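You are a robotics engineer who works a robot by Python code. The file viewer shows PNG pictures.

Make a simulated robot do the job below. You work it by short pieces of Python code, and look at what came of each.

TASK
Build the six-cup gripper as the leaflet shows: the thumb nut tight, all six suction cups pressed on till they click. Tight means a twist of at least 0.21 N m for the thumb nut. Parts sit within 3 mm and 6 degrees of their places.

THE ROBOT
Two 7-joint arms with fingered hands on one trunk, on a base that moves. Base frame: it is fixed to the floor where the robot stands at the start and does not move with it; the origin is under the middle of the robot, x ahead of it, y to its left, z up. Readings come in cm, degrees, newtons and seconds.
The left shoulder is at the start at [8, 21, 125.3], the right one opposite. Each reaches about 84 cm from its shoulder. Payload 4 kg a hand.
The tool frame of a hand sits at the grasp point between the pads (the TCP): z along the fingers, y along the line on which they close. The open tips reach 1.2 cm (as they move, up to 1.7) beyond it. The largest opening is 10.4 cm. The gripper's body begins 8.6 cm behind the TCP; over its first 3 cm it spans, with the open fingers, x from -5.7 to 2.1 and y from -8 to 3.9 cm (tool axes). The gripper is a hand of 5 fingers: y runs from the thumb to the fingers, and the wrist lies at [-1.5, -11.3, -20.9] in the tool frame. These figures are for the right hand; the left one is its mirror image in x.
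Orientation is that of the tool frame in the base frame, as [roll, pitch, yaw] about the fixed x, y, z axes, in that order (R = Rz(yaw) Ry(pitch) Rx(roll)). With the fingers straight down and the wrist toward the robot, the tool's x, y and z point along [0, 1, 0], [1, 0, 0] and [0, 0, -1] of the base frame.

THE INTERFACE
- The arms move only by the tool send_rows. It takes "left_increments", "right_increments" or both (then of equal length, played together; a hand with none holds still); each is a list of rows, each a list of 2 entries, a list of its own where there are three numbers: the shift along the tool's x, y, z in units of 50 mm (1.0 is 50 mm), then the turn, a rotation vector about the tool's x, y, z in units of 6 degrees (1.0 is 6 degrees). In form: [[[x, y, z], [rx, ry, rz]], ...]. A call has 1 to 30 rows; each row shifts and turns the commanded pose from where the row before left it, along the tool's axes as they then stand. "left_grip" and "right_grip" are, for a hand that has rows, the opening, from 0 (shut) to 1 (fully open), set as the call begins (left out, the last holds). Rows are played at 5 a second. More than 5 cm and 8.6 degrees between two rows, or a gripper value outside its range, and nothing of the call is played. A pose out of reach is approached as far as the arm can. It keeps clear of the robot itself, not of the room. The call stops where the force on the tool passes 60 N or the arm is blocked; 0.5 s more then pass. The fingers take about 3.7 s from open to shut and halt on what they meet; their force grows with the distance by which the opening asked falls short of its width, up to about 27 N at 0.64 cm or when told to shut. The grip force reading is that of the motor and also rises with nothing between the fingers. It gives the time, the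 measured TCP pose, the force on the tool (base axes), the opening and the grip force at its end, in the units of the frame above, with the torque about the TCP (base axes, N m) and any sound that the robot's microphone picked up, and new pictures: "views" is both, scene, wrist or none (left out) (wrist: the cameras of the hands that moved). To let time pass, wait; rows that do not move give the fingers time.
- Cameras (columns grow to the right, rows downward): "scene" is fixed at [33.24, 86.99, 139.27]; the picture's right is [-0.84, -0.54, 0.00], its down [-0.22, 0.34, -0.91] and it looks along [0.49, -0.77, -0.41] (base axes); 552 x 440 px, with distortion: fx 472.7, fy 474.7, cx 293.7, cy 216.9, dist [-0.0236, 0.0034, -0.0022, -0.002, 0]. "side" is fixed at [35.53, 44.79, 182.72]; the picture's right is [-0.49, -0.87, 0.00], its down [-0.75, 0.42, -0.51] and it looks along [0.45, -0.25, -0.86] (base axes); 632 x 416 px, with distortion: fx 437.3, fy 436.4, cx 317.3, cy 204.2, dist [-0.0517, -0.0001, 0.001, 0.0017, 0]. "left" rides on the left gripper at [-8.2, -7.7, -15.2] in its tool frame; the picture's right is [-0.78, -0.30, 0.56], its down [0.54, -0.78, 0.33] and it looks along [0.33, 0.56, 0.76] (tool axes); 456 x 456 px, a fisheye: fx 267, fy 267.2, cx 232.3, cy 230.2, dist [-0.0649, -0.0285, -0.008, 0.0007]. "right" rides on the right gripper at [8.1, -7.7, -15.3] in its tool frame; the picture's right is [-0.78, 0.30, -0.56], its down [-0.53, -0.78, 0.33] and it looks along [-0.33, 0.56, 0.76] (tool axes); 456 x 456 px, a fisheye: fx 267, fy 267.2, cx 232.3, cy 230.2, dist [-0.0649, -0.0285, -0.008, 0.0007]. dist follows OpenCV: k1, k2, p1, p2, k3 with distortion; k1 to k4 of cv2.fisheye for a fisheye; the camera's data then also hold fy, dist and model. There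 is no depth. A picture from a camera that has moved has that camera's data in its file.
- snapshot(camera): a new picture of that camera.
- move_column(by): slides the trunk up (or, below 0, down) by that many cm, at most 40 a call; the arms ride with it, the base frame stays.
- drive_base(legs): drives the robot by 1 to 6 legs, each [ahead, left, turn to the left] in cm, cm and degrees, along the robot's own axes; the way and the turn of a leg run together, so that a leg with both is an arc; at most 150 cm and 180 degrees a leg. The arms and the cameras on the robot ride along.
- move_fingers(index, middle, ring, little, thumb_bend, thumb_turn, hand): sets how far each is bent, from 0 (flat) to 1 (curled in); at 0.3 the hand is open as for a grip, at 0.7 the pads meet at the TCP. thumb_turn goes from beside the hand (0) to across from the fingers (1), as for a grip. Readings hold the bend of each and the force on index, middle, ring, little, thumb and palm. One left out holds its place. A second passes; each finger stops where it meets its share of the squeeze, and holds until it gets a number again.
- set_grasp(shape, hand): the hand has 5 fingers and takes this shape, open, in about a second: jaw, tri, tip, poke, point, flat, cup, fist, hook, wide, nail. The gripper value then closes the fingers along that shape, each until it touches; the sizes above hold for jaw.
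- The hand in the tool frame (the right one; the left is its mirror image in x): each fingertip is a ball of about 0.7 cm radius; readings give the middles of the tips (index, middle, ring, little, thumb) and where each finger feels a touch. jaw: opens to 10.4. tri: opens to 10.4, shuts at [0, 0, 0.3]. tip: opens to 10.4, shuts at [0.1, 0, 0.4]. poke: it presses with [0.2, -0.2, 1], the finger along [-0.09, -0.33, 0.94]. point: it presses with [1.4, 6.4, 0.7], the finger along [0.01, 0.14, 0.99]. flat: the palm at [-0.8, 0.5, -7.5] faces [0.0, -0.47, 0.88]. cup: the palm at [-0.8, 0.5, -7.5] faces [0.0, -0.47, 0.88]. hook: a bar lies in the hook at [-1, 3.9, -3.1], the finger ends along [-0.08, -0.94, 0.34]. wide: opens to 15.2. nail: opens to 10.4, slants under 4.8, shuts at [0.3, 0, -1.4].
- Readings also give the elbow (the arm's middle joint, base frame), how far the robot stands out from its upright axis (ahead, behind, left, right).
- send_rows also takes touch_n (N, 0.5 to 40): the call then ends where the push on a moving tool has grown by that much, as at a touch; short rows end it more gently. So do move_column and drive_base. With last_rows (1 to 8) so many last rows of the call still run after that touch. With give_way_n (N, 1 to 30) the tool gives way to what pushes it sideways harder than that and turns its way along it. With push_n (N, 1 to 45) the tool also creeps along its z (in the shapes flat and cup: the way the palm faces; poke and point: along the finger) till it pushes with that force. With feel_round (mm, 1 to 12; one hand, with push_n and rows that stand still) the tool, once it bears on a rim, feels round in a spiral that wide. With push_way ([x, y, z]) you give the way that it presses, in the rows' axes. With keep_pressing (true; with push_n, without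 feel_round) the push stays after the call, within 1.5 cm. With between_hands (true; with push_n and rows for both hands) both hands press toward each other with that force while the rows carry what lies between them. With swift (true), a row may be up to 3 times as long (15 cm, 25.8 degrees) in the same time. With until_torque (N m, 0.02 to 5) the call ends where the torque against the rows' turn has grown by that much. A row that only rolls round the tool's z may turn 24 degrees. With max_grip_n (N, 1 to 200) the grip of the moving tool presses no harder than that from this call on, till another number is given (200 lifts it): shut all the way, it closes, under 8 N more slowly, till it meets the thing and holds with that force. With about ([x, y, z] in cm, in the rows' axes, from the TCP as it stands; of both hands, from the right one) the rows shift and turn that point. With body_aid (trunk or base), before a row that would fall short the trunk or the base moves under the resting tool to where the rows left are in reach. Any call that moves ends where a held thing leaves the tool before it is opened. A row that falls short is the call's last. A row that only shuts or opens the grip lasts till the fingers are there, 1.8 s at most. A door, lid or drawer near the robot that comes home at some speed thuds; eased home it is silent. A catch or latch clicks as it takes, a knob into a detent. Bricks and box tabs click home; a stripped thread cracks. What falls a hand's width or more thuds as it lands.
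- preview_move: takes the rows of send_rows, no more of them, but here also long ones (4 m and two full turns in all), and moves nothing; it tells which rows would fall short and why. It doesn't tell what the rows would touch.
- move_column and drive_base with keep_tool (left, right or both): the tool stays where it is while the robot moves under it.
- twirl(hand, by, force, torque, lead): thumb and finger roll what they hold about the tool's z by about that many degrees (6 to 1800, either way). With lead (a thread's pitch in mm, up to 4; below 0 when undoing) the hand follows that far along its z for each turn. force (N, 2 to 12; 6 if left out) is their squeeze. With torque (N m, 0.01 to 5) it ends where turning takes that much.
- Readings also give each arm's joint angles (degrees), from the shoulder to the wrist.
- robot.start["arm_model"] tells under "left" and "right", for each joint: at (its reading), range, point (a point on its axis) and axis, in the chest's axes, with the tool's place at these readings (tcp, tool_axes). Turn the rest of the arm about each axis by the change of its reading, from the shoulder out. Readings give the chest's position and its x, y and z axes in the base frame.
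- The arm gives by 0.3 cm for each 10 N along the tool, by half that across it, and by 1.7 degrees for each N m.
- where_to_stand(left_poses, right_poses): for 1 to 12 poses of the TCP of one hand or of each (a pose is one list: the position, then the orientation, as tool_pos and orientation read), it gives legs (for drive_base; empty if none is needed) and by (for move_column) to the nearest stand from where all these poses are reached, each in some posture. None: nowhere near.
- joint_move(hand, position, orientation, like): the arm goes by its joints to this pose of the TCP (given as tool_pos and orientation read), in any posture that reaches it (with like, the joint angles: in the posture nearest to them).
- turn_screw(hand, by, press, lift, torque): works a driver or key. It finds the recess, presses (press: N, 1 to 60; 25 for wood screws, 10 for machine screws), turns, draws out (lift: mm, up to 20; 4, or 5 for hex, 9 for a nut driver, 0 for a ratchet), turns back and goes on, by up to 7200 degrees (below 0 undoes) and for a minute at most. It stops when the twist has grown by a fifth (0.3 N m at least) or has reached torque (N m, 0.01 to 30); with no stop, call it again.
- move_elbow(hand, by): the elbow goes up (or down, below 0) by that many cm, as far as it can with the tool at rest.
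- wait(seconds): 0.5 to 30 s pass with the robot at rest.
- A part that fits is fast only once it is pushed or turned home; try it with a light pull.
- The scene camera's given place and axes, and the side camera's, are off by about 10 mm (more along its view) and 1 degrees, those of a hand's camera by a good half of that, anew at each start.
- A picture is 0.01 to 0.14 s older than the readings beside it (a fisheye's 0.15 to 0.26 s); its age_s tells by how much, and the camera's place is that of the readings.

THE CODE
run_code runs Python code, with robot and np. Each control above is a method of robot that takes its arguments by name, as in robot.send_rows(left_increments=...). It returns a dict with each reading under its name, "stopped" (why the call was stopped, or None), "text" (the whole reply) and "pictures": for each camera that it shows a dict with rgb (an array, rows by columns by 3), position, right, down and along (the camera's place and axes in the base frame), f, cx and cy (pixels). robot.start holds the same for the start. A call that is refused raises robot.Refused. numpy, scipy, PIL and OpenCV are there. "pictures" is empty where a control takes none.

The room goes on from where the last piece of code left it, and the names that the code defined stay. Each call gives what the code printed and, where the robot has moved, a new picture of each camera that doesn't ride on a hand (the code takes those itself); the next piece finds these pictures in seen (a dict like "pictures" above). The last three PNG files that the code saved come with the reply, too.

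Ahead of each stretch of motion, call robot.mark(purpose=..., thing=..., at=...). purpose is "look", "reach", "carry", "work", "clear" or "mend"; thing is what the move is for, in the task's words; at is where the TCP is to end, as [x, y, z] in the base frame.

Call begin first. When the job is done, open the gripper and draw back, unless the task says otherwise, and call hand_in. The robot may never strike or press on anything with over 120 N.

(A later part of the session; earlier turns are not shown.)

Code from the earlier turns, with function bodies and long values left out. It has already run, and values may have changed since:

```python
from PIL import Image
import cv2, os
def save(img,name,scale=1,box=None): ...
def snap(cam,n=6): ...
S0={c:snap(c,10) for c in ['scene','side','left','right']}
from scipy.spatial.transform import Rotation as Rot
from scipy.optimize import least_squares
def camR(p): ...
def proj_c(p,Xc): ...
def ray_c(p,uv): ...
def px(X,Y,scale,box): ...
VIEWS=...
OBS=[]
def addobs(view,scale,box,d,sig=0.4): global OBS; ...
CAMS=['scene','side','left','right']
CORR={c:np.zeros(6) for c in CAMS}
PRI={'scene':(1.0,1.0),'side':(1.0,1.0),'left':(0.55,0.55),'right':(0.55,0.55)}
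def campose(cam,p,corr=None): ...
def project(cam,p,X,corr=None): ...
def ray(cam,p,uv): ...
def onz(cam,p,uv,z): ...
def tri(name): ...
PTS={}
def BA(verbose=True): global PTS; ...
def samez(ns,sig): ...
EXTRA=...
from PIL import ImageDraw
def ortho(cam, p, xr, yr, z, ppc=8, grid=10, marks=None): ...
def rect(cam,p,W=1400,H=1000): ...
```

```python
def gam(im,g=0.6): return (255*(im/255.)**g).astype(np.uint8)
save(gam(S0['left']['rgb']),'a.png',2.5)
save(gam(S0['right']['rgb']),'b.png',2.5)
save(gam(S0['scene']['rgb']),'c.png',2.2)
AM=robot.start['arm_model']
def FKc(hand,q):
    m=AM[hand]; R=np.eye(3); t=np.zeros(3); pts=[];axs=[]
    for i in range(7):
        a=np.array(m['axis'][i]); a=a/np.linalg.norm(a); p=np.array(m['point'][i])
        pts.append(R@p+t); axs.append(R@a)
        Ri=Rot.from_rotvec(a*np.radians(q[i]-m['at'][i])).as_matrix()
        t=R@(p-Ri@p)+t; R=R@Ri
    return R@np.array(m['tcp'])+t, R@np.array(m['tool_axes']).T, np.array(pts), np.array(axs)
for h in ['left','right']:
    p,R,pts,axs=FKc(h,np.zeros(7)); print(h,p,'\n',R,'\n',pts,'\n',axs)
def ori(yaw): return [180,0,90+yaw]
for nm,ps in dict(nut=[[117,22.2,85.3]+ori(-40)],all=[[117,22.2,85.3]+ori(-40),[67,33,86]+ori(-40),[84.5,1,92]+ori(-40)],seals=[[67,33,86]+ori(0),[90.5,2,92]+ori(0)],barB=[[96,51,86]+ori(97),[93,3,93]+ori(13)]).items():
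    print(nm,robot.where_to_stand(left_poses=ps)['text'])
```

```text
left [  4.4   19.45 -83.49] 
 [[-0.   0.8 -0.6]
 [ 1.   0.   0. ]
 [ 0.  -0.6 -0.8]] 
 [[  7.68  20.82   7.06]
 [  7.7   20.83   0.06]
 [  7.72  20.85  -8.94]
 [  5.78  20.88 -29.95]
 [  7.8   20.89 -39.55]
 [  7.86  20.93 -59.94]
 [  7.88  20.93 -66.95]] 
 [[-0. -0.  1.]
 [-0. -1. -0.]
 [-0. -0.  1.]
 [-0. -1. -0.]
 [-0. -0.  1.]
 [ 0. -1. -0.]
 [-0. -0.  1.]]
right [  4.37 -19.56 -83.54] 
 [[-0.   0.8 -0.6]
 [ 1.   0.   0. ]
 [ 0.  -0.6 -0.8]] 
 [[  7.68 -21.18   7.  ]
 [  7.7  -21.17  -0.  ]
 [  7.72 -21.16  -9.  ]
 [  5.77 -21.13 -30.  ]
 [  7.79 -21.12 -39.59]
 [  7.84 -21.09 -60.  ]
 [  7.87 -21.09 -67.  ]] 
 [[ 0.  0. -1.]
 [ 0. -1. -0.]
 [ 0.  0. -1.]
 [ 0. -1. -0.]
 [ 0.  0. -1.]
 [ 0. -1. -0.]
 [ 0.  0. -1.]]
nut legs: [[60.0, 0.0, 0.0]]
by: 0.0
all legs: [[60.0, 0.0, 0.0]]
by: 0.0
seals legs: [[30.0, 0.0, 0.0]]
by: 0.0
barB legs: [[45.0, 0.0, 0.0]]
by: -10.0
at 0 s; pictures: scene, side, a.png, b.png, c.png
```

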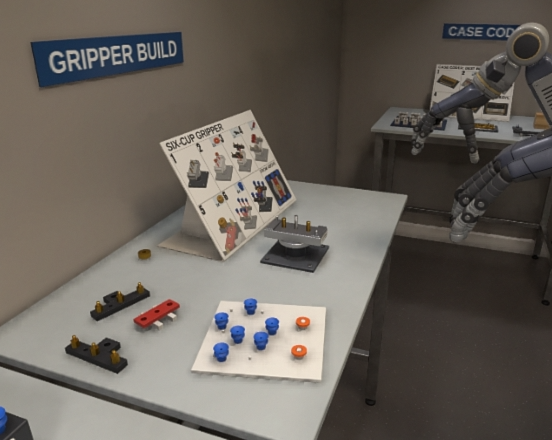

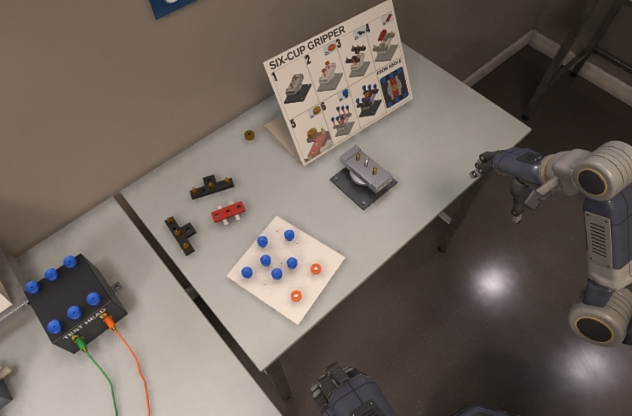

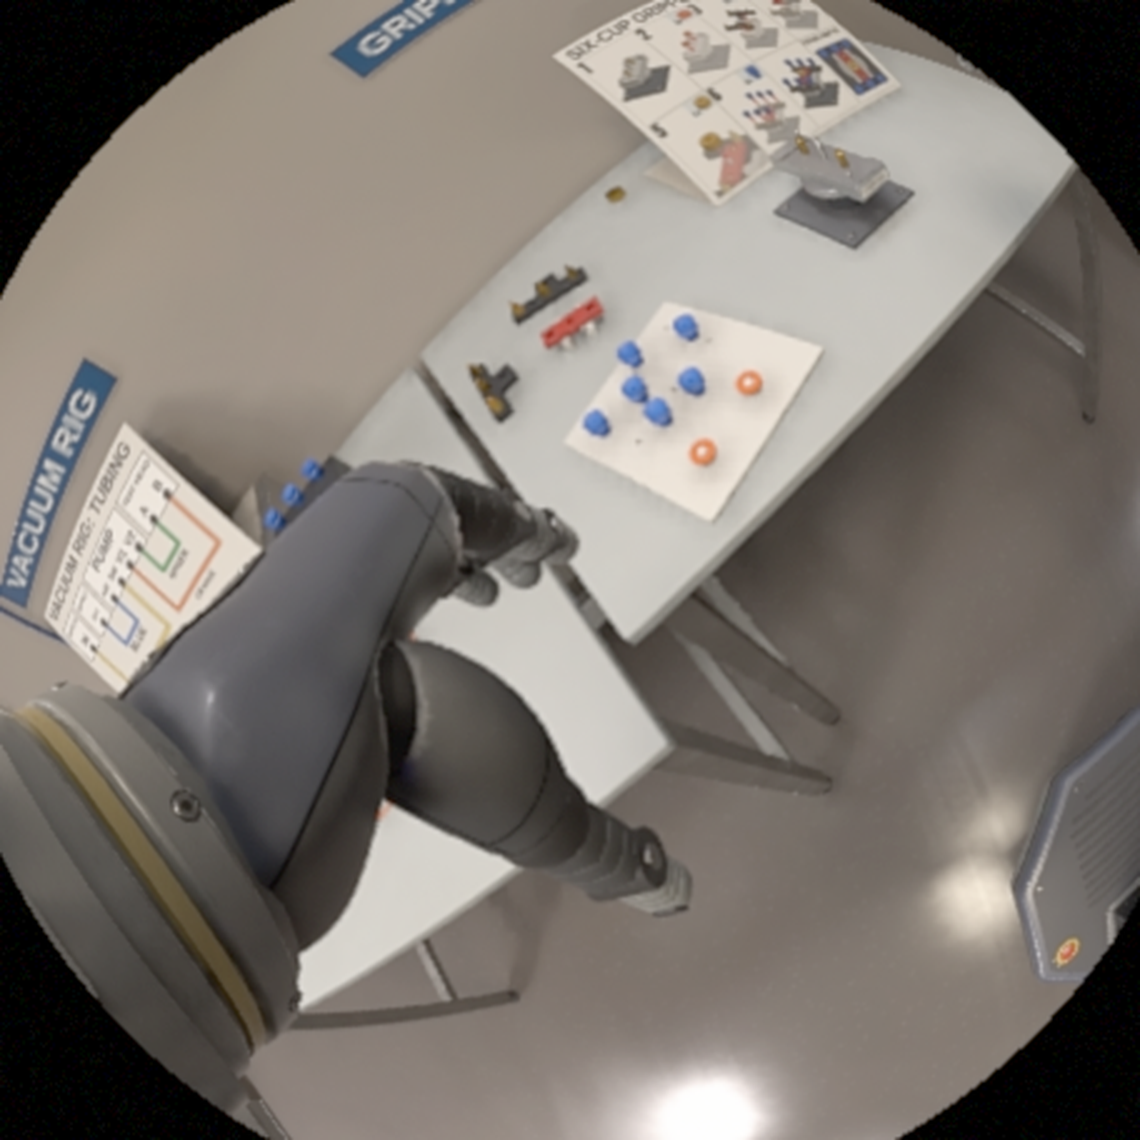

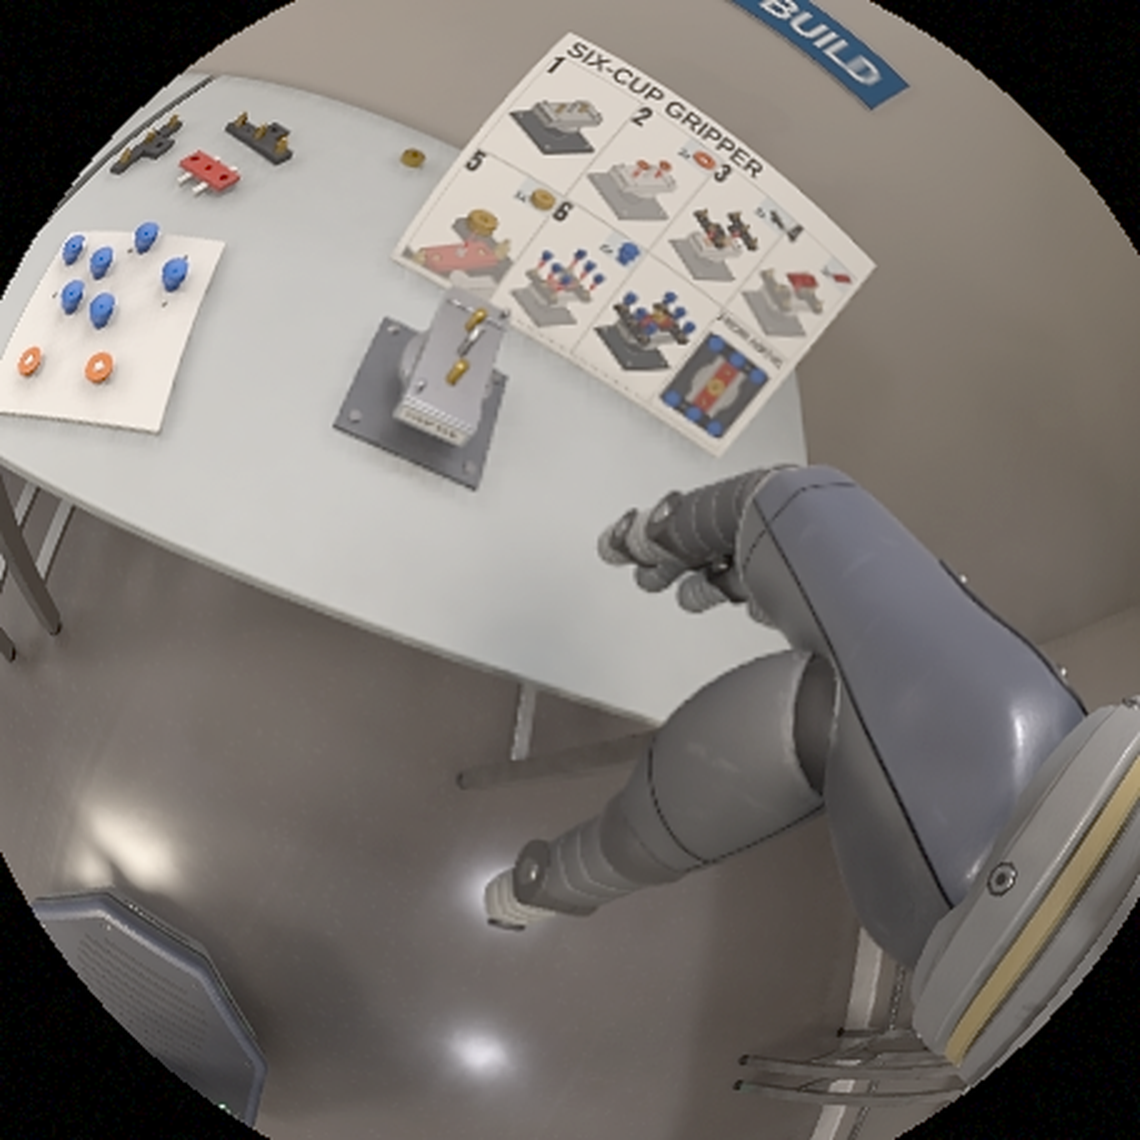

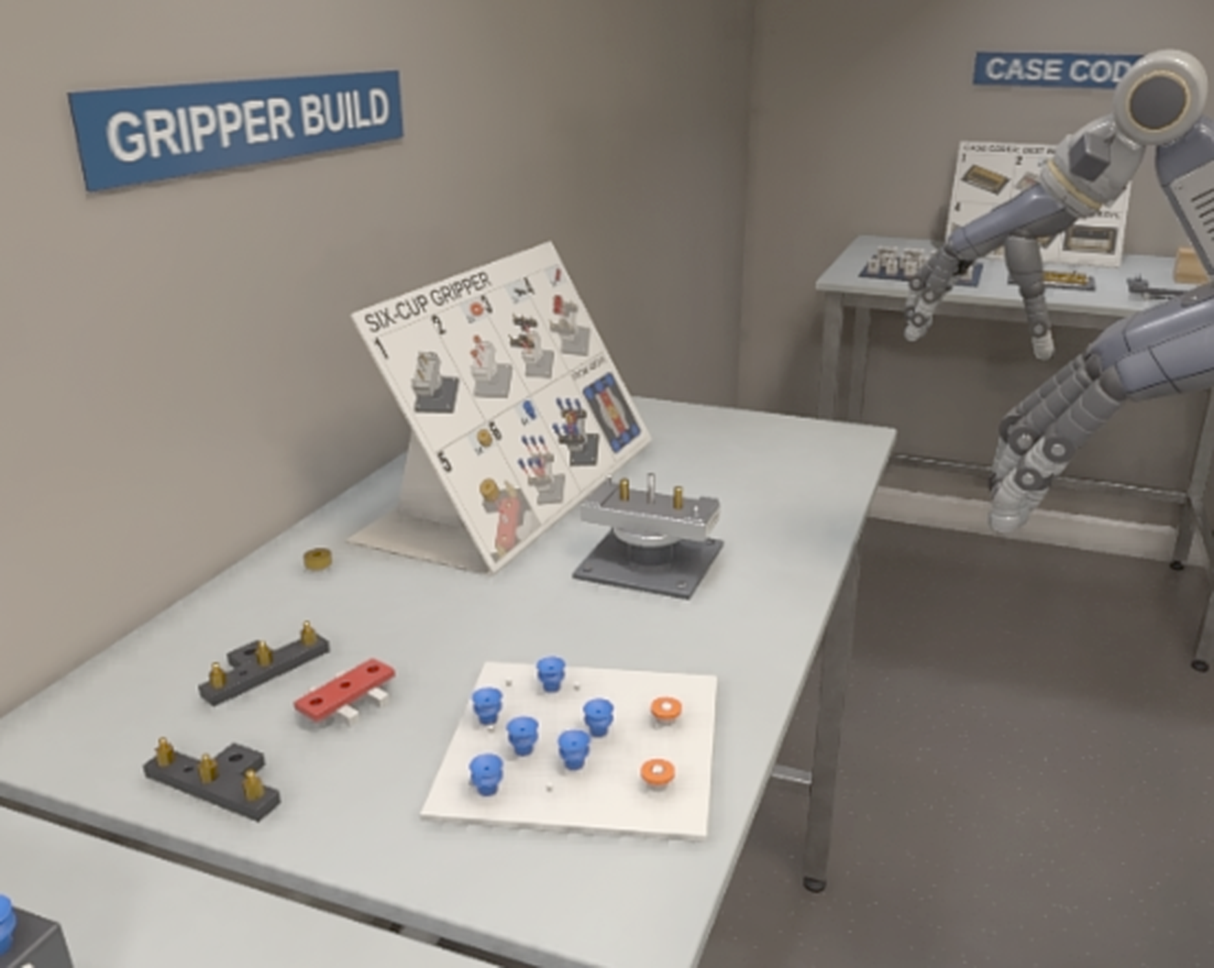

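```python
for uv,z in [((828,715),0),((822,783),0),((672,742),84),((632,637),84),((1018,885),25),((1060,775),25),((1040,975),25),((1115,915),25)]:
    print(uv,onz('left',S0['left'],px(*uv,2.5,(0,0)),z))
for uv,z in [((463,780),0),((105,895),25),((210,960),25),((265,1070),25)]:
    print(uv,onz('right',S0['right'],px(*uv,2.5,(0,0)),z))
def Rz(a): return Rot.from_euler('z',a,degrees=True).as_matrix()
def Rtool(yaw): return Rot.from_euler('xyz',ori(yaw),degrees=True).as_matrix()
def Ry_(a): return Rot.from_euler('y',-a,degrees=True).as_matrix()
Z0={h:FKc(h,np.zeros(7)) for h in ['left','right']}
def IKall(hand,pos,R,stand,n=72):
    bx,by,bh,cz=stand; Rb=Rz(bh); p=Rb.T@(np.array(pos)-[bx,by,cz]); Rc=Rb.T@R
    p0,R0,pts,_=Z0[hand]; S=pts[1]; w_t=R0.T@(pts[5]-p0); W=p+Rc@w_t; d=np.linalg.norm(W-S); L=30.07
    if d>2*L*0.997: return []
    q4=np.degrees(2*np.arccos(d/2/L))-7.6
    u=(W-S)/d; a=np.array([0,0,-1.])-u*(-u[2]); a/=np.linalg.norm(a); b=np.cross(u,a); rr=np.sqrt(L*L-d*d/4)
    e0=np.array([-2,0,-30.]); w0=e0+Ry_(q4)@np.array([2,0,-30.]); sg=1 if hand=='left' else -1
    def fr(x,y):
        x=x/np.linalg.norm(x); z=np.cross(x,y); z/=np.linalg.norm(z); return np.c_[x,np.cross(z,x),z]
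    F0=fr(w0,e0); out=[]; rng=np.array(AM[hand]['range']); R4=Ry_(q4)
    for ph in np.linspace(-np.pi,np.pi,n,endpoint=False):
        E=S+u*d/2+rr*(a*np.cos(ph)+b*np.sin(ph)); Rs=fr(W-S,E-S)@F0.T
        A=Rot.from_matrix(Rs).as_euler('ZYZ',degrees=True); A=np.array([A[0]+180,A[1],A[2]+180])
        Rw=(Rs@R4).T@Rc@R0.T; B=Rot.from_matrix(Rw).as_euler('ZYZ',degrees=True)
        q=np.array([sg*A[0],A[1],sg*A[2],q4,sg*B[0],-B[1],sg*B[2]]); q=(q+180)%360-180
        m=np.minimum(q-rng[:,0],rng[:,1]-q).min()
        out.append((m,np.degrees(ph),q,Rb@E+[bx,by,cz],E))
    return out
def best(hand,pos,yaw,stand):
    sg=1 if hand=='left' else -1
    o=[s for s in IKall(hand,pos,Rtool(yaw),stand,36) if s[3][2]>100 and (sg*s[4][1]>19 or s[4][0]>24) and abs(s[1])<=110]
    if not o: return None
    return max(o,key=lambda s:min(s[0],30)-0.1*abs(s[1]))
POSES=dict(s1=([70.7,25.7,86.3],-30),s2=([67.1,32.9,86.3],-30),pF=([90.5,2.2,92],-50),pN=([84.6,.9,92],-50),A=([105,38.7,86.3],-8),Ap=([82,.3,93.5],12.7),B=([95.8,51.4,86.3],7),Bp=([93,2.8,93.5],-77),B2=([95.8,51.4,86.3],97),Bp2=([93,2.8,93.5],12.7),br=([95.8,37.7,86],-4.5),brp=([87.5,1.5,93],-77),nut=([117,22.2,85.3],-35),cE=([73.8,34.5,86.5],-20),cF=([77.6,40.4,86.5],-20),cp=([81,4.7,96],-10),cp2=([94,-1.6,96],-10))
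import warnings; warnings.filterwarnings('ignore')
for stand in [(36,8,0,125.3),(47,8,0,125.3),(45,8,-15,125.3)]:
    print(stand)
    for k,(p,y) in POSES.items():
        s=best('left',p,y,stand); print('  ',k,None if s is None else (round(s[0]),round(s[1]),s[2].round(),s[3].round()))
```

```text
(828, 715) [62.65 45.73  0.  ]
(822, 783) [50.52 52.74  0.  ]
(672, 742) [46.05 46.81 84.  ]
(632, 637) [56.34 46.65 84.  ]
(1018, 885) [12.57 24.73 25.  ]
(1060, 775) [25.11 11.45 25.  ]
(1040, 975) [-7.93 24.89 25.  ]
(1115, 915) [-8.2   8.05 25.  ]
(463, 780) [ 82.19 -46.47   0.  ]
(105, 895) [26.36  9.84 25.  ]
(210, 960) [26.82 -9.65 25.  ]
(265, 1070) [  9.29 -23.34  25.  ]
(36, 8, 0, 125.3)
   s1 (19, 80, array([  87.,   63., -128.,  122.,   28.,  -43.,   29.]), array([ 44.,  56., 113.]))
   s2 (16, -90, array([ -31.,   70.,  131.,  122.,  -24.,  -98., -139.]), array([ 67.,  13., 116.]))
   pF (39, 10, array([-13.,  38., -16.,  73.,  23., -76., -20.]), array([ 61.,  25., 101.]))
   pN (42, 30, array([  6.,  38., -50.,  86.,  31., -73.,  -1.]), array([ 61.,  32., 101.]))
   A (38, 0, array([ 14.,  51.,   0.,  40.,  16., -57., -27.]), array([ 65.,  34., 105.]))
   Ap (31, 100, array([  -6.,   85., -108.,   85.,   51.,  -84.,  112.]), array([ 74.,  28., 124.]))
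   B (50, 0, array([ 29.,  39.,   0.,  60.,  15., -65., -24.]), array([ 59.,  37., 101.]))
   Bp (30, 0, array([-17.,  51.,   0.,  54.,  32., -85., -57.]), array([ 65.,  22., 105.]))
   B2 (29, 0, array([ 12.,  54.,   0.,  34., -37., -86.,  87.]), array([ 66.,  34., 106.]))
   Bp2 (29, 10, array([-28.,  44., -14.,  67., -19., -86.,  50.]), array([ 61.,  20., 102.]))
   br (46, -30, array([-13.,  38.,  48.,  72.,  -5., -69., -40.]), array([ 60.,  23., 101.]))
   brp (30, 10, array([-12.,  42., -15.,  70.,  38., -85., -47.]), array([ 62.,  25., 102.]))
   nut None
   cE (25, -80, array([ -39.,   63.,  120.,  115.,  -17.,  -90., -111.]), array([ 64.,  10., 113.]))
   cF (28, -90, array([ -21.,   71.,  116.,  103.,  -30.,  -87., -118.]), array([ 70.,  17., 116.]))
   cp (33, 80, array([ 15.,  73., -95., 102.,  36., -82.,  81.]), array([ 71.,  38., 117.]))
   cp2 (37, 0, array([-34.,  47.,   0.,  65., -15., -78.,  23.]), array([ 61.,  17., 104.]))
(47, 8, 0, 125.3)
   s1 (-8, -90, array([ -51.,   69.,  155.,  134.,   -2.,  -98., -142.]), array([ 72.,   6., 116.]))
   s2 (0, -70, array([ -19.,   59.,  144.,  131.,  -20., -115., -162.]), array([ 79.,  19., 111.]))
   pF (43, 40, array([ 19.,  40., -70.,  98.,  33., -72.,  10.]), array([ 72.,  37., 102.]))
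   pN (40, 40, array([ 21.,  37., -79., 107.,  26., -75.,  20.]), array([ 71.,  37., 101.]))
   A (52, 30, array([ 49.,  37., -50.,  75.,  33., -63.,  -9.]), array([ 65.,  43., 101.]))
   Ap (27, 110, array([ -15.,   93., -117.,  101.,   60.,  -88.,  135.]), array([ 84.,  23., 128.]))
   B (37, -40, array([ -8.,  38.,  70.,  85.,  -5., -78., -58.]), array([ 72.,  25., 101.]))
   Bp (29, 20, array([  2.,  36., -34.,  85.,  45., -86., -36.]), array([ 71.,  30., 100.]))
   B2 (33, -30, array([-13.,  38.,  48.,  72., -61., -82.,  64.]), array([ 71.,  23., 101.]))
   Bp2 (31, 100, array([  -1.,   86., -108.,   90.,   50.,  -84.,  113.]), array([ 85.,  30., 124.]))
   br (40, -60, array([-38.,  49.,  97.,  97., -14., -75., -70.]), array([ 71.,  13., 106.]))
   brp (35, 30, array([ 13.,  35., -56.,  96.,  47., -80., -24.]), array([ 70.,  34., 100.]))
   nut (27, 0, array([  1.,  56.,   0.,  29.,  25., -56., -45.]), array([ 79.,  29., 107.]))
   cE (10, -70, array([ -37.,   58.,  136.,  128.,   -8., -105., -128.]), array([ 75.,  12., 110.]))
   cF (17, -100, array([  -7.,   77.,  130.,  117.,  -36.,  -94., -148.]), array([ 84.,  24., 120.]))
   cp (28, 100, array([   5.,   89., -111.,  119.,   44.,  -85.,  113.]), array([ 84.,  33., 126.]))
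   cp2 (30, 70, array([  2.,  67., -84.,  89.,  32., -85.,  75.]), array([ 82.,  32., 114.]))
(45, 8, -15, 125.3)
   s1 (-9, -70, array([ -24.,   61.,  156.,  134.,   -5., -109., -152.]), array([ 78.,   8., 113.]))
   s2 (4, -90, array([  31.,   70.,  140.,  128.,  -48., -106.,  168.]), array([ 86.,  33., 116.]))
   pF (40, 40, array([ 45.,  37., -79., 107.,  32., -74.,  11.]), array([ 72.,  37., 101.]))
   pN (32, 40, array([ 48.,  35., -90., 115.,  25., -76.,  22.]), array([ 71.,  37., 101.]))
   A (38, -40, array([ -2.,  40.,  66.,  80.,  -5., -77., -58.]), array([ 75.,  19., 102.]))
   Ap (24, 110, array([   0.,   93., -118.,  109.,   60.,  -91.,  143.]), array([ 87.,  20., 128.]))
   B (33, -40, array([ 12.,  37.,  71.,  87.,  -3., -82., -63.]), array([ 75.,  23., 101.]))
   Bp (32, 30, array([ 34.,  36., -54.,  95.,  51., -83., -31.]), array([ 73.,  33., 100.]))
   B2 (35, -30, array([  2.,  35.,  52.,  78., -59., -80.,  58.]), array([ 73.,  21., 100.]))
   Bp2 (31, 110, array([  15.,   93., -116.,   99.,   54.,  -81.,  123.]), array([ 88.,  28., 128.]))
   br (34, -50, array([-21.,  41.,  94., 100.,  -7., -81., -69.]), array([ 73.,  13., 103.]))
   brp (39, 40, array([ 44.,  39., -74., 105.,  52., -76., -18.]), array([ 73.,  37., 102.]))
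   nut (41, 0, array([ 19.,  48.,   0.,  43.,  25., -63., -45.]), array([ 79.,  28., 104.]))
   cE (10, -90, array([  10.,   70.,  137.,  127.,  -30., -105., -160.]), array([ 86.,  22., 116.]))
   cF (16, -100, array([  20.,   77.,  129.,  116.,  -43.,  -97., -156.]), array([ 87.,  27., 120.]))
   cp (20, 90, array([  24.,   81., -109.,  127.,   37.,  -94.,  112.]), array([ 87.,  33., 121.]))
   cp2 (31, 80, array([ 22.,  74., -94.,  99.,  37., -84.,  85.]), array([ 86.,  32., 117.]))
at 0 s; pictures: none, as the robot has not moved
```

```python
def best(hand,pos,yaw,stand,lo=-20,hi=90):
    sg=1 if hand=='left' else -1
    o=[s for s in IKall(hand,pos,Rtool(yaw),stand,36) if s[3][2]>96 and lo<=sg*s[1]<=hi]
    if not o: return None
    return max(o,key=lambda s:min(s[0],30)-0.1*abs(s[1]))
for stand in [(34,6,0,125.3),(35,0,0,125.3),(37,-2,10,125.3),(38,2,0,131)]:
    print(stand)
    for k,(p,y) in POSES.items():
        ys=[-77,-50,-20,10,40] if k[0] in 'scp' else [y]
        print('  ',k,[(yy,)+((lambda s:(None,) if s is None else (round(s[0]),round(s[1])))(best('left',p,yy,stand))) for yy in ys])
ortho('side',S0['side'],(88,112),(30,56),85.27,45,2).save('a.png')
ortho('scene',S0['scene'],(88,112),(30,56),85.27,45,2).save('b.png')
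ortho('side',S0['side'],(62,88),(20,46),86.9,40,2).save('c.png')
```

```text
(34, 6, 0, 125.3)
   s1 [(-77, 32, 90), (-50, 25, 90), (-20, 21, 80), (10, 20, 60), (40, 17, 30)]
   s2 [(-77, 16, 90), (-50, 7, 90), (-20, 3, 90), (10, 10, 90), (40, 14, 60)]
   pF [(-77, 30, 0), (-50, 38, 0), (-20, 40, 0), (10, 33, 0), (40, 24, -10)]
   pN [(-77, 29, 10), (-50, 34, 0), (-20, 35, 0), (10, 30, -10), (40, 18, -10)]
   A [(-8, 26, 0)]
   Ap [(12.7, 25, -10)]
   B [(7, 49, 0)]
   Bp [(-77, 30, 0)]
   B2 [(97, 18, 0)]
   Bp2 [(12.7, 33, 0)]
   br [(-4.5, 49, 0)]
   brp [(-77, 29, 10)]
   nut [(-35, None)]
   cE [(-77, 26, 50), (-50, 22, 20), (-20, 16, 90), (10, 22, 90), (40, 29, 70)]
   cF [(-77, 32, 60), (-50, 28, 30), (-20, 23, 20), (10, 21, 90), (40, 29, 80)]
   cp [(-77, 29, 30), (-50, 33, 30), (-20, 31, 50), (10, 21, -10), (40, 9, -10)]
   cp2 [(-77, 33, 0), (-50, 39, 0), (-20, 40, 0), (10, 33, 0), (40, 26, -10)]
(35, 0, 0, 125.3)
   s1 [(-77, 23, 90), (-50, 14, 90), (-20, 12, 90), (10, 16, 80), (40, 22, 60)]
   s2 [(-77, 8, 30), (-50, 0, 90), (-20, 16, -10), (10, -12, -10), (40, 12, 90)]
   pF [(-77, 31, 20), (-50, 33, 0), (-20, 37, 0), (10, 31, 0), (40, 23, -10)]
   pN [(-77, 34, 30), (-50, 30, 0), (-20, 33, 0), (10, 29, -10), (40, 17, -10)]
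   A [(-8, 19, 0)]
   Ap [(12.7, 24, -10)]
   B [(7, 39, 0)]
   Bp [(-77, 30, 20)]
   B2 [(97, 11, 0)]
   Bp2 [(12.7, 31, 0)]
   br [(-4.5, 48, 0)]
   brp [(-77, 33, 30)]
   nut [(-35, None)]
   cE [(-77, 23, 50), (-50, 19, 20), (-20, 8, 90), (10, 11, 90), (40, 23, 90)]
   cF [(-77, 31, 70), (-50, 24, 30), (-20, 29, 10), (10, 12, 20), (40, 22, 90)]
   cp [(-77, 32, 40), (-50, 31, 30), (-20, 29, 40), (10, 29, 90), (40, 9, -10)]
   cp2 [(-77, 32, 20), (-50, 33, 0), (-20, 35, 0), (10, 30, 0), (40, 22, -10)]
(37, -2, 10, 125.3)
   s1 [(-77, 30, 50), (-50, 27, 90), (-20, 23, 90), (10, 21, 70), (40, 26, 50)]
   s2 [(-77, 24, 90), (-50, 12, 20), (-20, 7, 90), (10, 9, 90), (40, 18, 80)]
   pF [(-77, 31, 20), (-50, 33, 0), (-20, 38, 0), (10, 33, 0), (40, 25, -10)]
   pN [(-77, 33, 30), (-50, 30, 0), (-20, 34, 0), (10, 31, -10), (40, 19, -10)]
   A [(-8, None)]
   Ap [(12.7, 25, -10)]
   B [(7, 29, 0)]
   Bp [(-77, 31, 20)]
   B2 [(97, None)]
   Bp2 [(12.7, 33, 0)]
   br [(-4.5, 51, 0)]
   brp [(-77, 33, 30)]
   nut [(-35, None)]
   cE [(-77, 30, 60), (-50, 27, 40), (-20, 20, 20), (10, 24, 90), (40, 30, 80)]
   cF [(-77, 31, 70), (-50, 31, 40), (-20, 30, 10), (10, 31, 20), (40, 35, 20)]
   cp [(-77, 31, 40), (-50, 31, 30), (-20, 31, 40), (10, 31, 90), (40, 11, -10)]
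   cp2 [(-77, 30, 10), (-50, 34, 0), (-20, 37, 0), (10, 32, 0), (40, 24, -10)]
(38, 2, 0, 131)
   s1 [(-77, 20, 90), (-50, 11, 90), (-20, 7, 90), (10, 3, 70), (40, 7, 60)]
   s2 [(-77, 2, 10), (-50, 7, -10), (-20, -13, -10), (10, -10, 90), (40, -1, 80)]
   pF [(-77, 31, 0), (-50, 41, 0), (-20, 45, 0), (10, 38, 0), (40, 27, -10)]
   pN [(-77, 32, 10), (-50, 40, 0), (-20, 43, 0), (10, 33, 0), (40, 21, -10)]
   A [(-8, 27, 0)]
   Ap [(12.7, 31, -10)]
   B [(7, 44, 0)]
   Bp [(-77, 30, 0)]
   B2 [(97, 21, 0)]
   Bp2 [(12.7, 36, 0)]
   br [(-4.5, 55, 0)]
   brp [(-77, 31, 10)]
   nut [(-35, None)]
   cE [(-77, 17, 30), (-50, 16, 0), (-20, 19, -10), (10, 7, 90), (40, 14, 80)]
   cF [(-77, 27, 50), (-50, 25, 20), (-20, 32, 0), (10, 43, -10), (40, 16, -10)]
   cp [(-77, 33, 30), (-50, 29, 0), (-20, 34, 0), (10, 28, -10), (40, 14, -10)]
   cp2 [(-77, 31, 0), (-50, 40, 0), (-20, 42, 0), (10, 35, 0), (40, 26, -10)]
at 0 s; pictures: a.png, b.png, c.png
```

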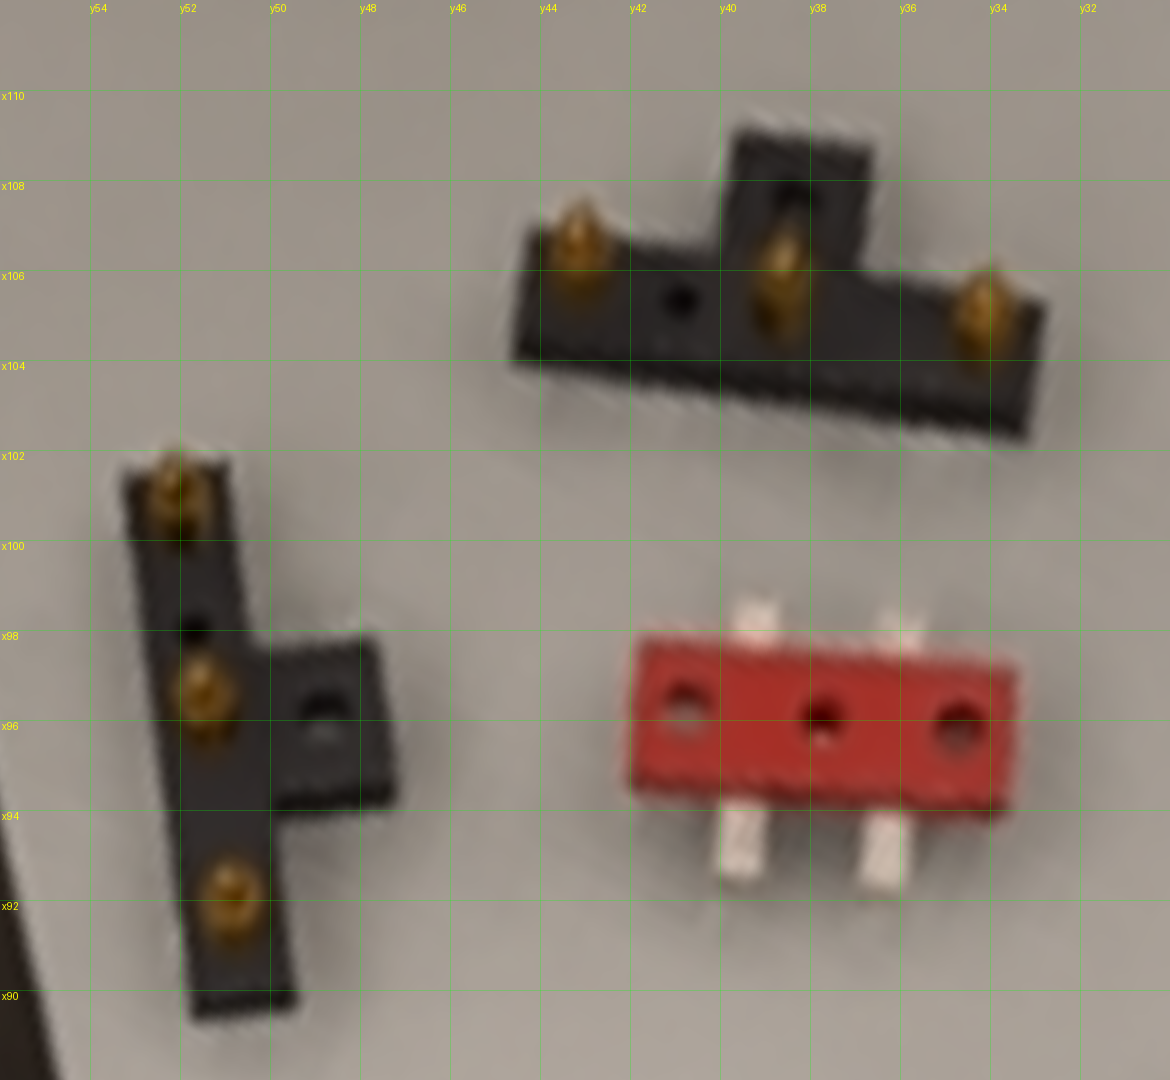

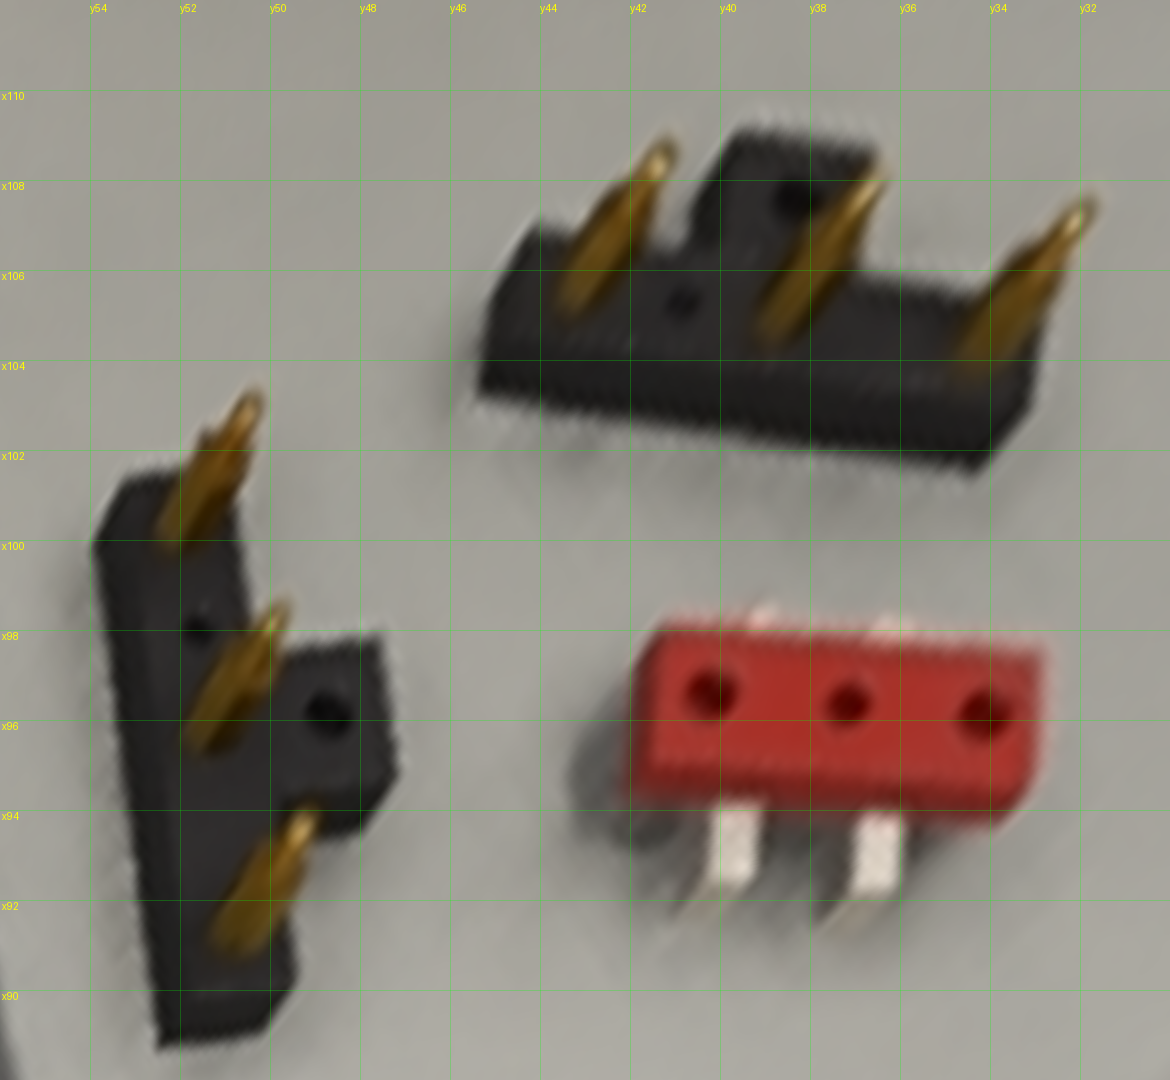

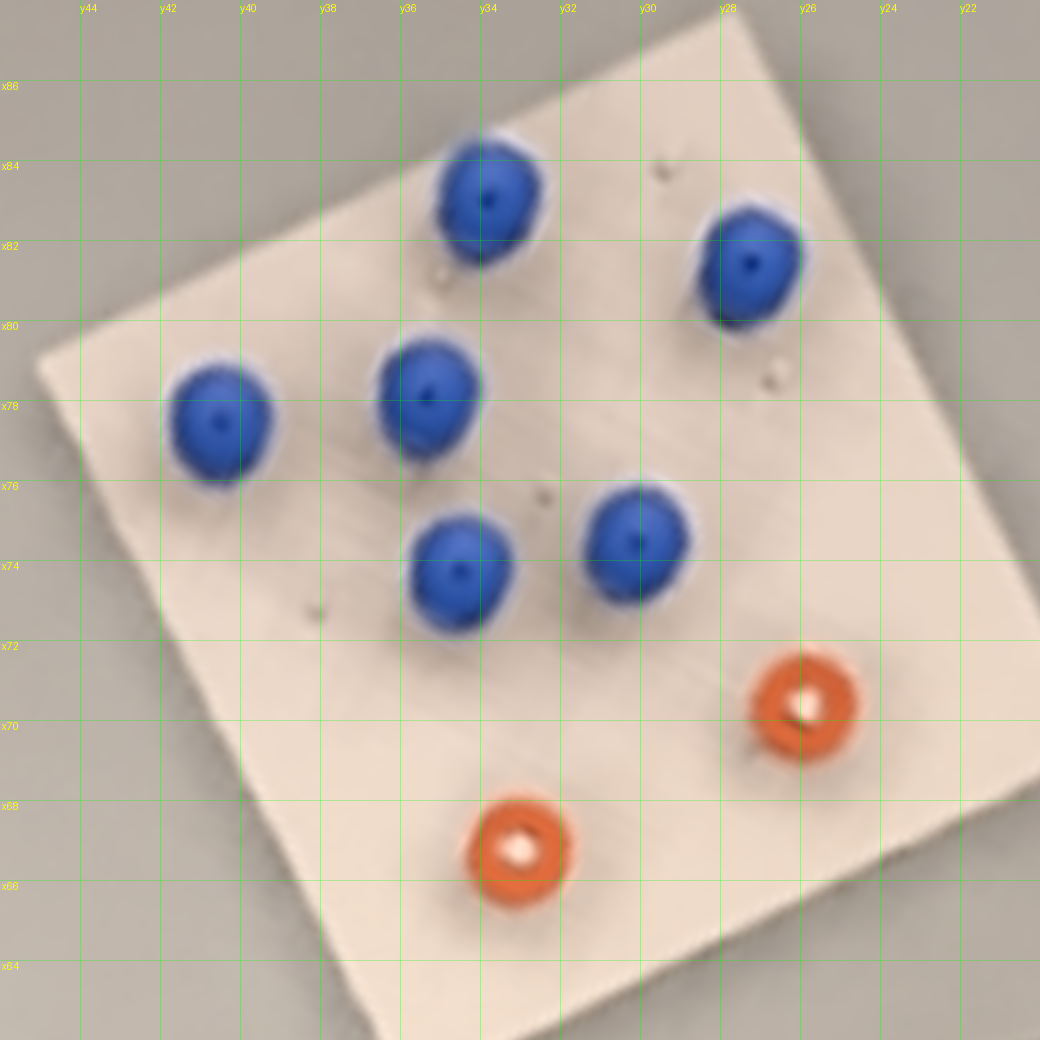

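```python
for stand in [(36,10,0,125.3),(35,13,0,125.3),(37,11,6,125.3),(37,12,0,130)]:
    print(stand)
    for k,(p,y) in POSES.items():
        h='right' if k[0] in 'scp' else 'left'
        ys=[10,35,60,80,102] if k[0] in 'scp' else [y]
        print('  ',k,[(yy,)+((lambda s:(None,) if s is None else (round(s[0]),round(s[1])))(best(h,p,yy,stand))) for yy in ys])
```

```text
(36, 10, 0, 125.3)
   s1 [(10, 31, 0), (35, 40, -10), (60, 43, 0), (80, 38, 0), (102, 29, 0)]
   s2 [(10, 30, 0), (35, 39, 0), (60, 46, 0), (80, 43, 0), (102, 36, 0)]
   pF [(10, 35, 0), (35, 33, 0), (60, 33, -20), (80, 30, -30), (102, 33, -60)]
   pN [(10, 31, -10), (35, 31, -10), (60, 34, -30), (80, 33, -40), (102, 34, -60)]
   A [(-8, 40, 0)]
   Ap [(12.7, 23, -10)]
   B [(7, 50, 0)]
   Bp [(-77, 32, 0)]
   B2 [(97, 30, -10)]
   Bp2 [(12.7, 31, 0)]
   br [(-4.5, 47, 0)]
   brp [(-77, 31, 10)]
   nut [(-35, None)]
   cE [(10, 37, 0), (35, 46, 0), (60, 49, 0), (80, 46, 0), (102, 39, 0)]
   cF [(10, 32, 0), (35, 44, 0), (60, 44, 0), (80, 37, 0), (102, 18, 0)]
   cp [(10, 33, -70), (35, 29, -30), (60, 29, -30), (80, 30, -40), (102, 34, -60)]
   cp2 [(10, 30, 0), (35, 30, -10), (60, 33, -30), (80, 30, -40), (102, 30, -70)]
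(35, 13, 0, 125.3)
   s1 [(10, 31, 0), (35, 40, -20), (60, 43, -10), (80, 36, 0), (102, 30, -10)]
   s2 [(10, 30, 0), (35, 40, 0), (60, 45, 0), (80, 41, 0), (102, 33, 0)]
   pF [(10, 35, 0), (35, 32, 0), (60, 32, -20), (80, 33, -40), (102, 31, -60)]
   pN [(10, 32, -10), (35, 30, -10), (60, 33, -30), (80, 31, -40), (102, 31, -60)]
   A [(-8, 38, 0)]
   Ap [(12.7, 25, -10)]
   B [(7, 50, 0)]
   Bp [(-77, 36, 0)]
   B2 [(97, 28, -10)]
   Bp2 [(12.7, 34, 0)]
   br [(-4.5, 48, 0)]
   brp [(-77, 32, 0)]
   nut [(-35, None)]
   cE [(10, 36, 0), (35, 45, 0), (60, 47, 0), (80, 43, 0), (102, 36, 0)]
   cF [(10, 42, 0), (35, 50, 0), (60, 51, 0), (80, 44, 0), (102, 28, 0)]
   cp [(10, 32, -60), (35, 30, -30), (60, 34, -40), (80, 35, -50), (102, 32, -60)]
   cp2 [(10, 31, 0), (35, 30, -10), (60, 32, -30), (80, 33, -50), (102, 30, -80)]
(37, 11, 6, 125.3)
   s1 [(10, 25, -10), (35, 36, -20), (60, 45, -20), (80, 40, -10), (102, 32, -10)]
   s2 [(10, 26, 0), (35, 38, 0), (60, 44, 0), (80, 42, 0), (102, 34, 0)]
   pF [(10, 32, 0), (35, 30, 0), (60, 30, -20), (80, 33, -40), (102, 33, -60)]
   pN [(10, 31, -20), (35, 33, -20), (60, 32, -30), (80, 31, -40), (102, 33, -60)]
   A [(-8, 36, 0)]
   Ap [(12.7, 25, -10)]
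   B [(7, 51, 0)]
   Bp [(-77, 35, 0)]
   B2 [(97, 29, -10)]
   Bp2 [(12.7, 33, 0)]
   br [(-4.5, 49, 0)]
   brp [(-77, 31, 0)]
   nut [(-35, None)]
   cE [(10, 33, 0), (35, 43, 0), (60, 46, 0), (80, 43, 0), (102, 36, 0)]
   cF [(10, 41, 0), (35, 50, 0), (60, 53, 0), (80, 51, 0), (102, 38, 0)]
   cp [(10, 27, -60), (35, 30, -40), (60, 34, -40), (80, 36, -50), (102, 34, -60)]
   cp2 [(10, 29, -20), (35, 30, -20), (60, 30, -30), (80, 33, -50), (102, 30, -70)]
(37, 12, 0, 130)
   s1 [(10, 37, 0), (35, 49, 0), (60, 51, 0), (80, 45, 0), (102, 34, 0)]
   s2 [(10, 34, 0), (35, 39, 0), (60, 47, 0), (80, 50, 0), (102, 42, 0)]
   pF [(10, 42, 0), (35, 39, 0), (60, 30, 0), (80, 33, -30), (102, 31, -50)]
   pN [(10, 40, 0), (35, 36, 0), (60, 30, -10), (80, 31, -30), (102, 31, -50)]
   A [(-8, 38, 0)]
   Ap [(12.7, 29, -10)]
   B [(7, 56, 0)]
   Bp [(-77, 39, 0)]
   B2 [(97, 31, 0)]
   Bp2 [(12.7, 37, 0)]
   br [(-4.5, 55, 0)]
   brp [(-77, 36, 0)]
   nut [(-35, None)]
   cE [(10, 41, 0), (35, 47, 0), (60, 54, 0), (80, 52, 0), (102, 43, 0)]
   cF [(10, 34, 0), (35, 45, 0), (60, 45, 0), (80, 39, 0), (102, 21, 0)]
   cp [(10, 31, 0), (35, 29, 0), (60, 30, -20), (80, 34, -40), (102, 31, -50)]
   cp2 [(10, 37, 0), (35, 33, 0), (60, 32, -20), (80, 33, -40), (102, 32, -70)]
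at 0 s; pictures: none, as the robot has not moved
```

```python
ST=dict(robot.start)
def upd(r,show=True,hand=None):
    global ST
    for k,v in r.items():
        if k!='pictures': ST[k]=v
    if show:
        L=r['text'].split('\n')
        if hand:
            o='left_' if hand=='right' else 'right_'
            L=[l for l in L if not l.startswith(o) and not l.startswith(('chest axes','stands out','trunk travel','robot x'))]
        print('\n'.join(L))
    return r
robot.mark(purpose='reach',thing='first orange seal ring',at=[70.7,25.7,86.5])
upd(robot.drive_base(legs=[[36,12,0]]))
upd(robot.set_grasp(shape='tip',hand='right'),hand='right')
S1={c:snap(c,8) for c in ['left','right']}
save(S1['left']['rgb'],'a.png',2.5); save(S1['right']['rgb'],'b.png',2.5)
```

```text
time: 3.0
left_tool_pos: [72.54, 48.22, 116.61]
left_orientation: [180.0, 0.1, 89.9]
left_contact_force: [-0.6, -0.7, 0.6]
left_wrist_torque: [-0.02, -0.02, 0.03]
left_width: 10.36
left_grasp_force: 0.0
left_shape: jaw
left_bend: [0.3, 0.3, 0.3, 0.3, 0.3, 0.97]
left_finger forces: [0.0, 0.0, 0.0, 0.0, 0.1, 0.0]
left_fingertips: [[-0.61, 5.74, 0.3], [1.09, 5.84, 0.39], [2.78, 6.0, -0.01], [4.26, 5.67, -2.0], [0.01, -5.94, 0.2]]
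left_joint angles: [-105.2, -66.5, 146.7, 118.2, 71.1, -115.3, 16.9]
left_elbow: [48.77, 59.36, 111.88]
right_tool_pos: [92.37, 5.34, 112.59]
right_orientation: [-179.8, 0.1, 89.8]
right_contact_force: [0.1, -0.6, -0.6]
right_wrist_torque: [0.01, -0.01, 0.02]
right_width: 10.36
right_grasp_force: 0.0
right_shape: jaw
right_bend: [0.3, 0.3, 0.3, 0.3, 0.3, 0.97]
right_finger forces: [0.1, 0.0, 0.0, 0.1, 0.1, 0.0]
right_fingertips: [[0.57, 5.75, 0.37], [-1.03, 5.99, 0.45], [-2.8, 5.88, -0.05], [-4.28, 5.75, -1.84], [0.02, -5.84, 0.23]]
right_joint angles: [-24.3, 58.7, 8.3, 86.8, -18.6, -108.0, 5.9]
right_elbow: [65.26, 1.42, 108.17]
trunk travel left (down, up): [-62.8, 21.2]
robot x, y, heading: [34.46, 12.14, -0.4]
stands out: [65.2, 27.0, 54.3, 29.4]
chest position: [35.27, 12.35, 125.36]
chest axes: [[1.0, -0.003, -0.0032], [0.003, 1.0, -0.0014], [0.0032, 0.0014, 1.0]]
time: 3.9
right_tool_pos: [92.29, 5.25, 112.64]
right_orientation: [-179.9, 0.1, 89.8]
right_contact_force: [-0.7, -0.2, 0.1]
right_wrist_torque: [-0.03, -0.02, -0.01]
right_width: 9.76
right_grasp_force: 0.0
right_shape: tip
right_bend: [0.31, 0.9, 0.92, 0.92, 0.33, 0.97]
right_finger forces: [0.0, 0.0, 0.0, 0.0, 0.1, 0.0]
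right_fingertips: [[0.03, 5.77, 0.14], [-0.91, -0.26, -4.26], [-2.5, -0.82, -5.14], [-3.58, -0.86, -5.6], [0.02, -5.84, 0.23]]
right_joint angles: [-24.3, 58.7, 8.2, 86.9, -18.6, -108.0, 5.9]
right_elbow: [65.06, 1.55, 108.22]
chest position: [35.06, 12.21, 125.3]
at 8 s; pictures: scene, side, a.png, b.png
```

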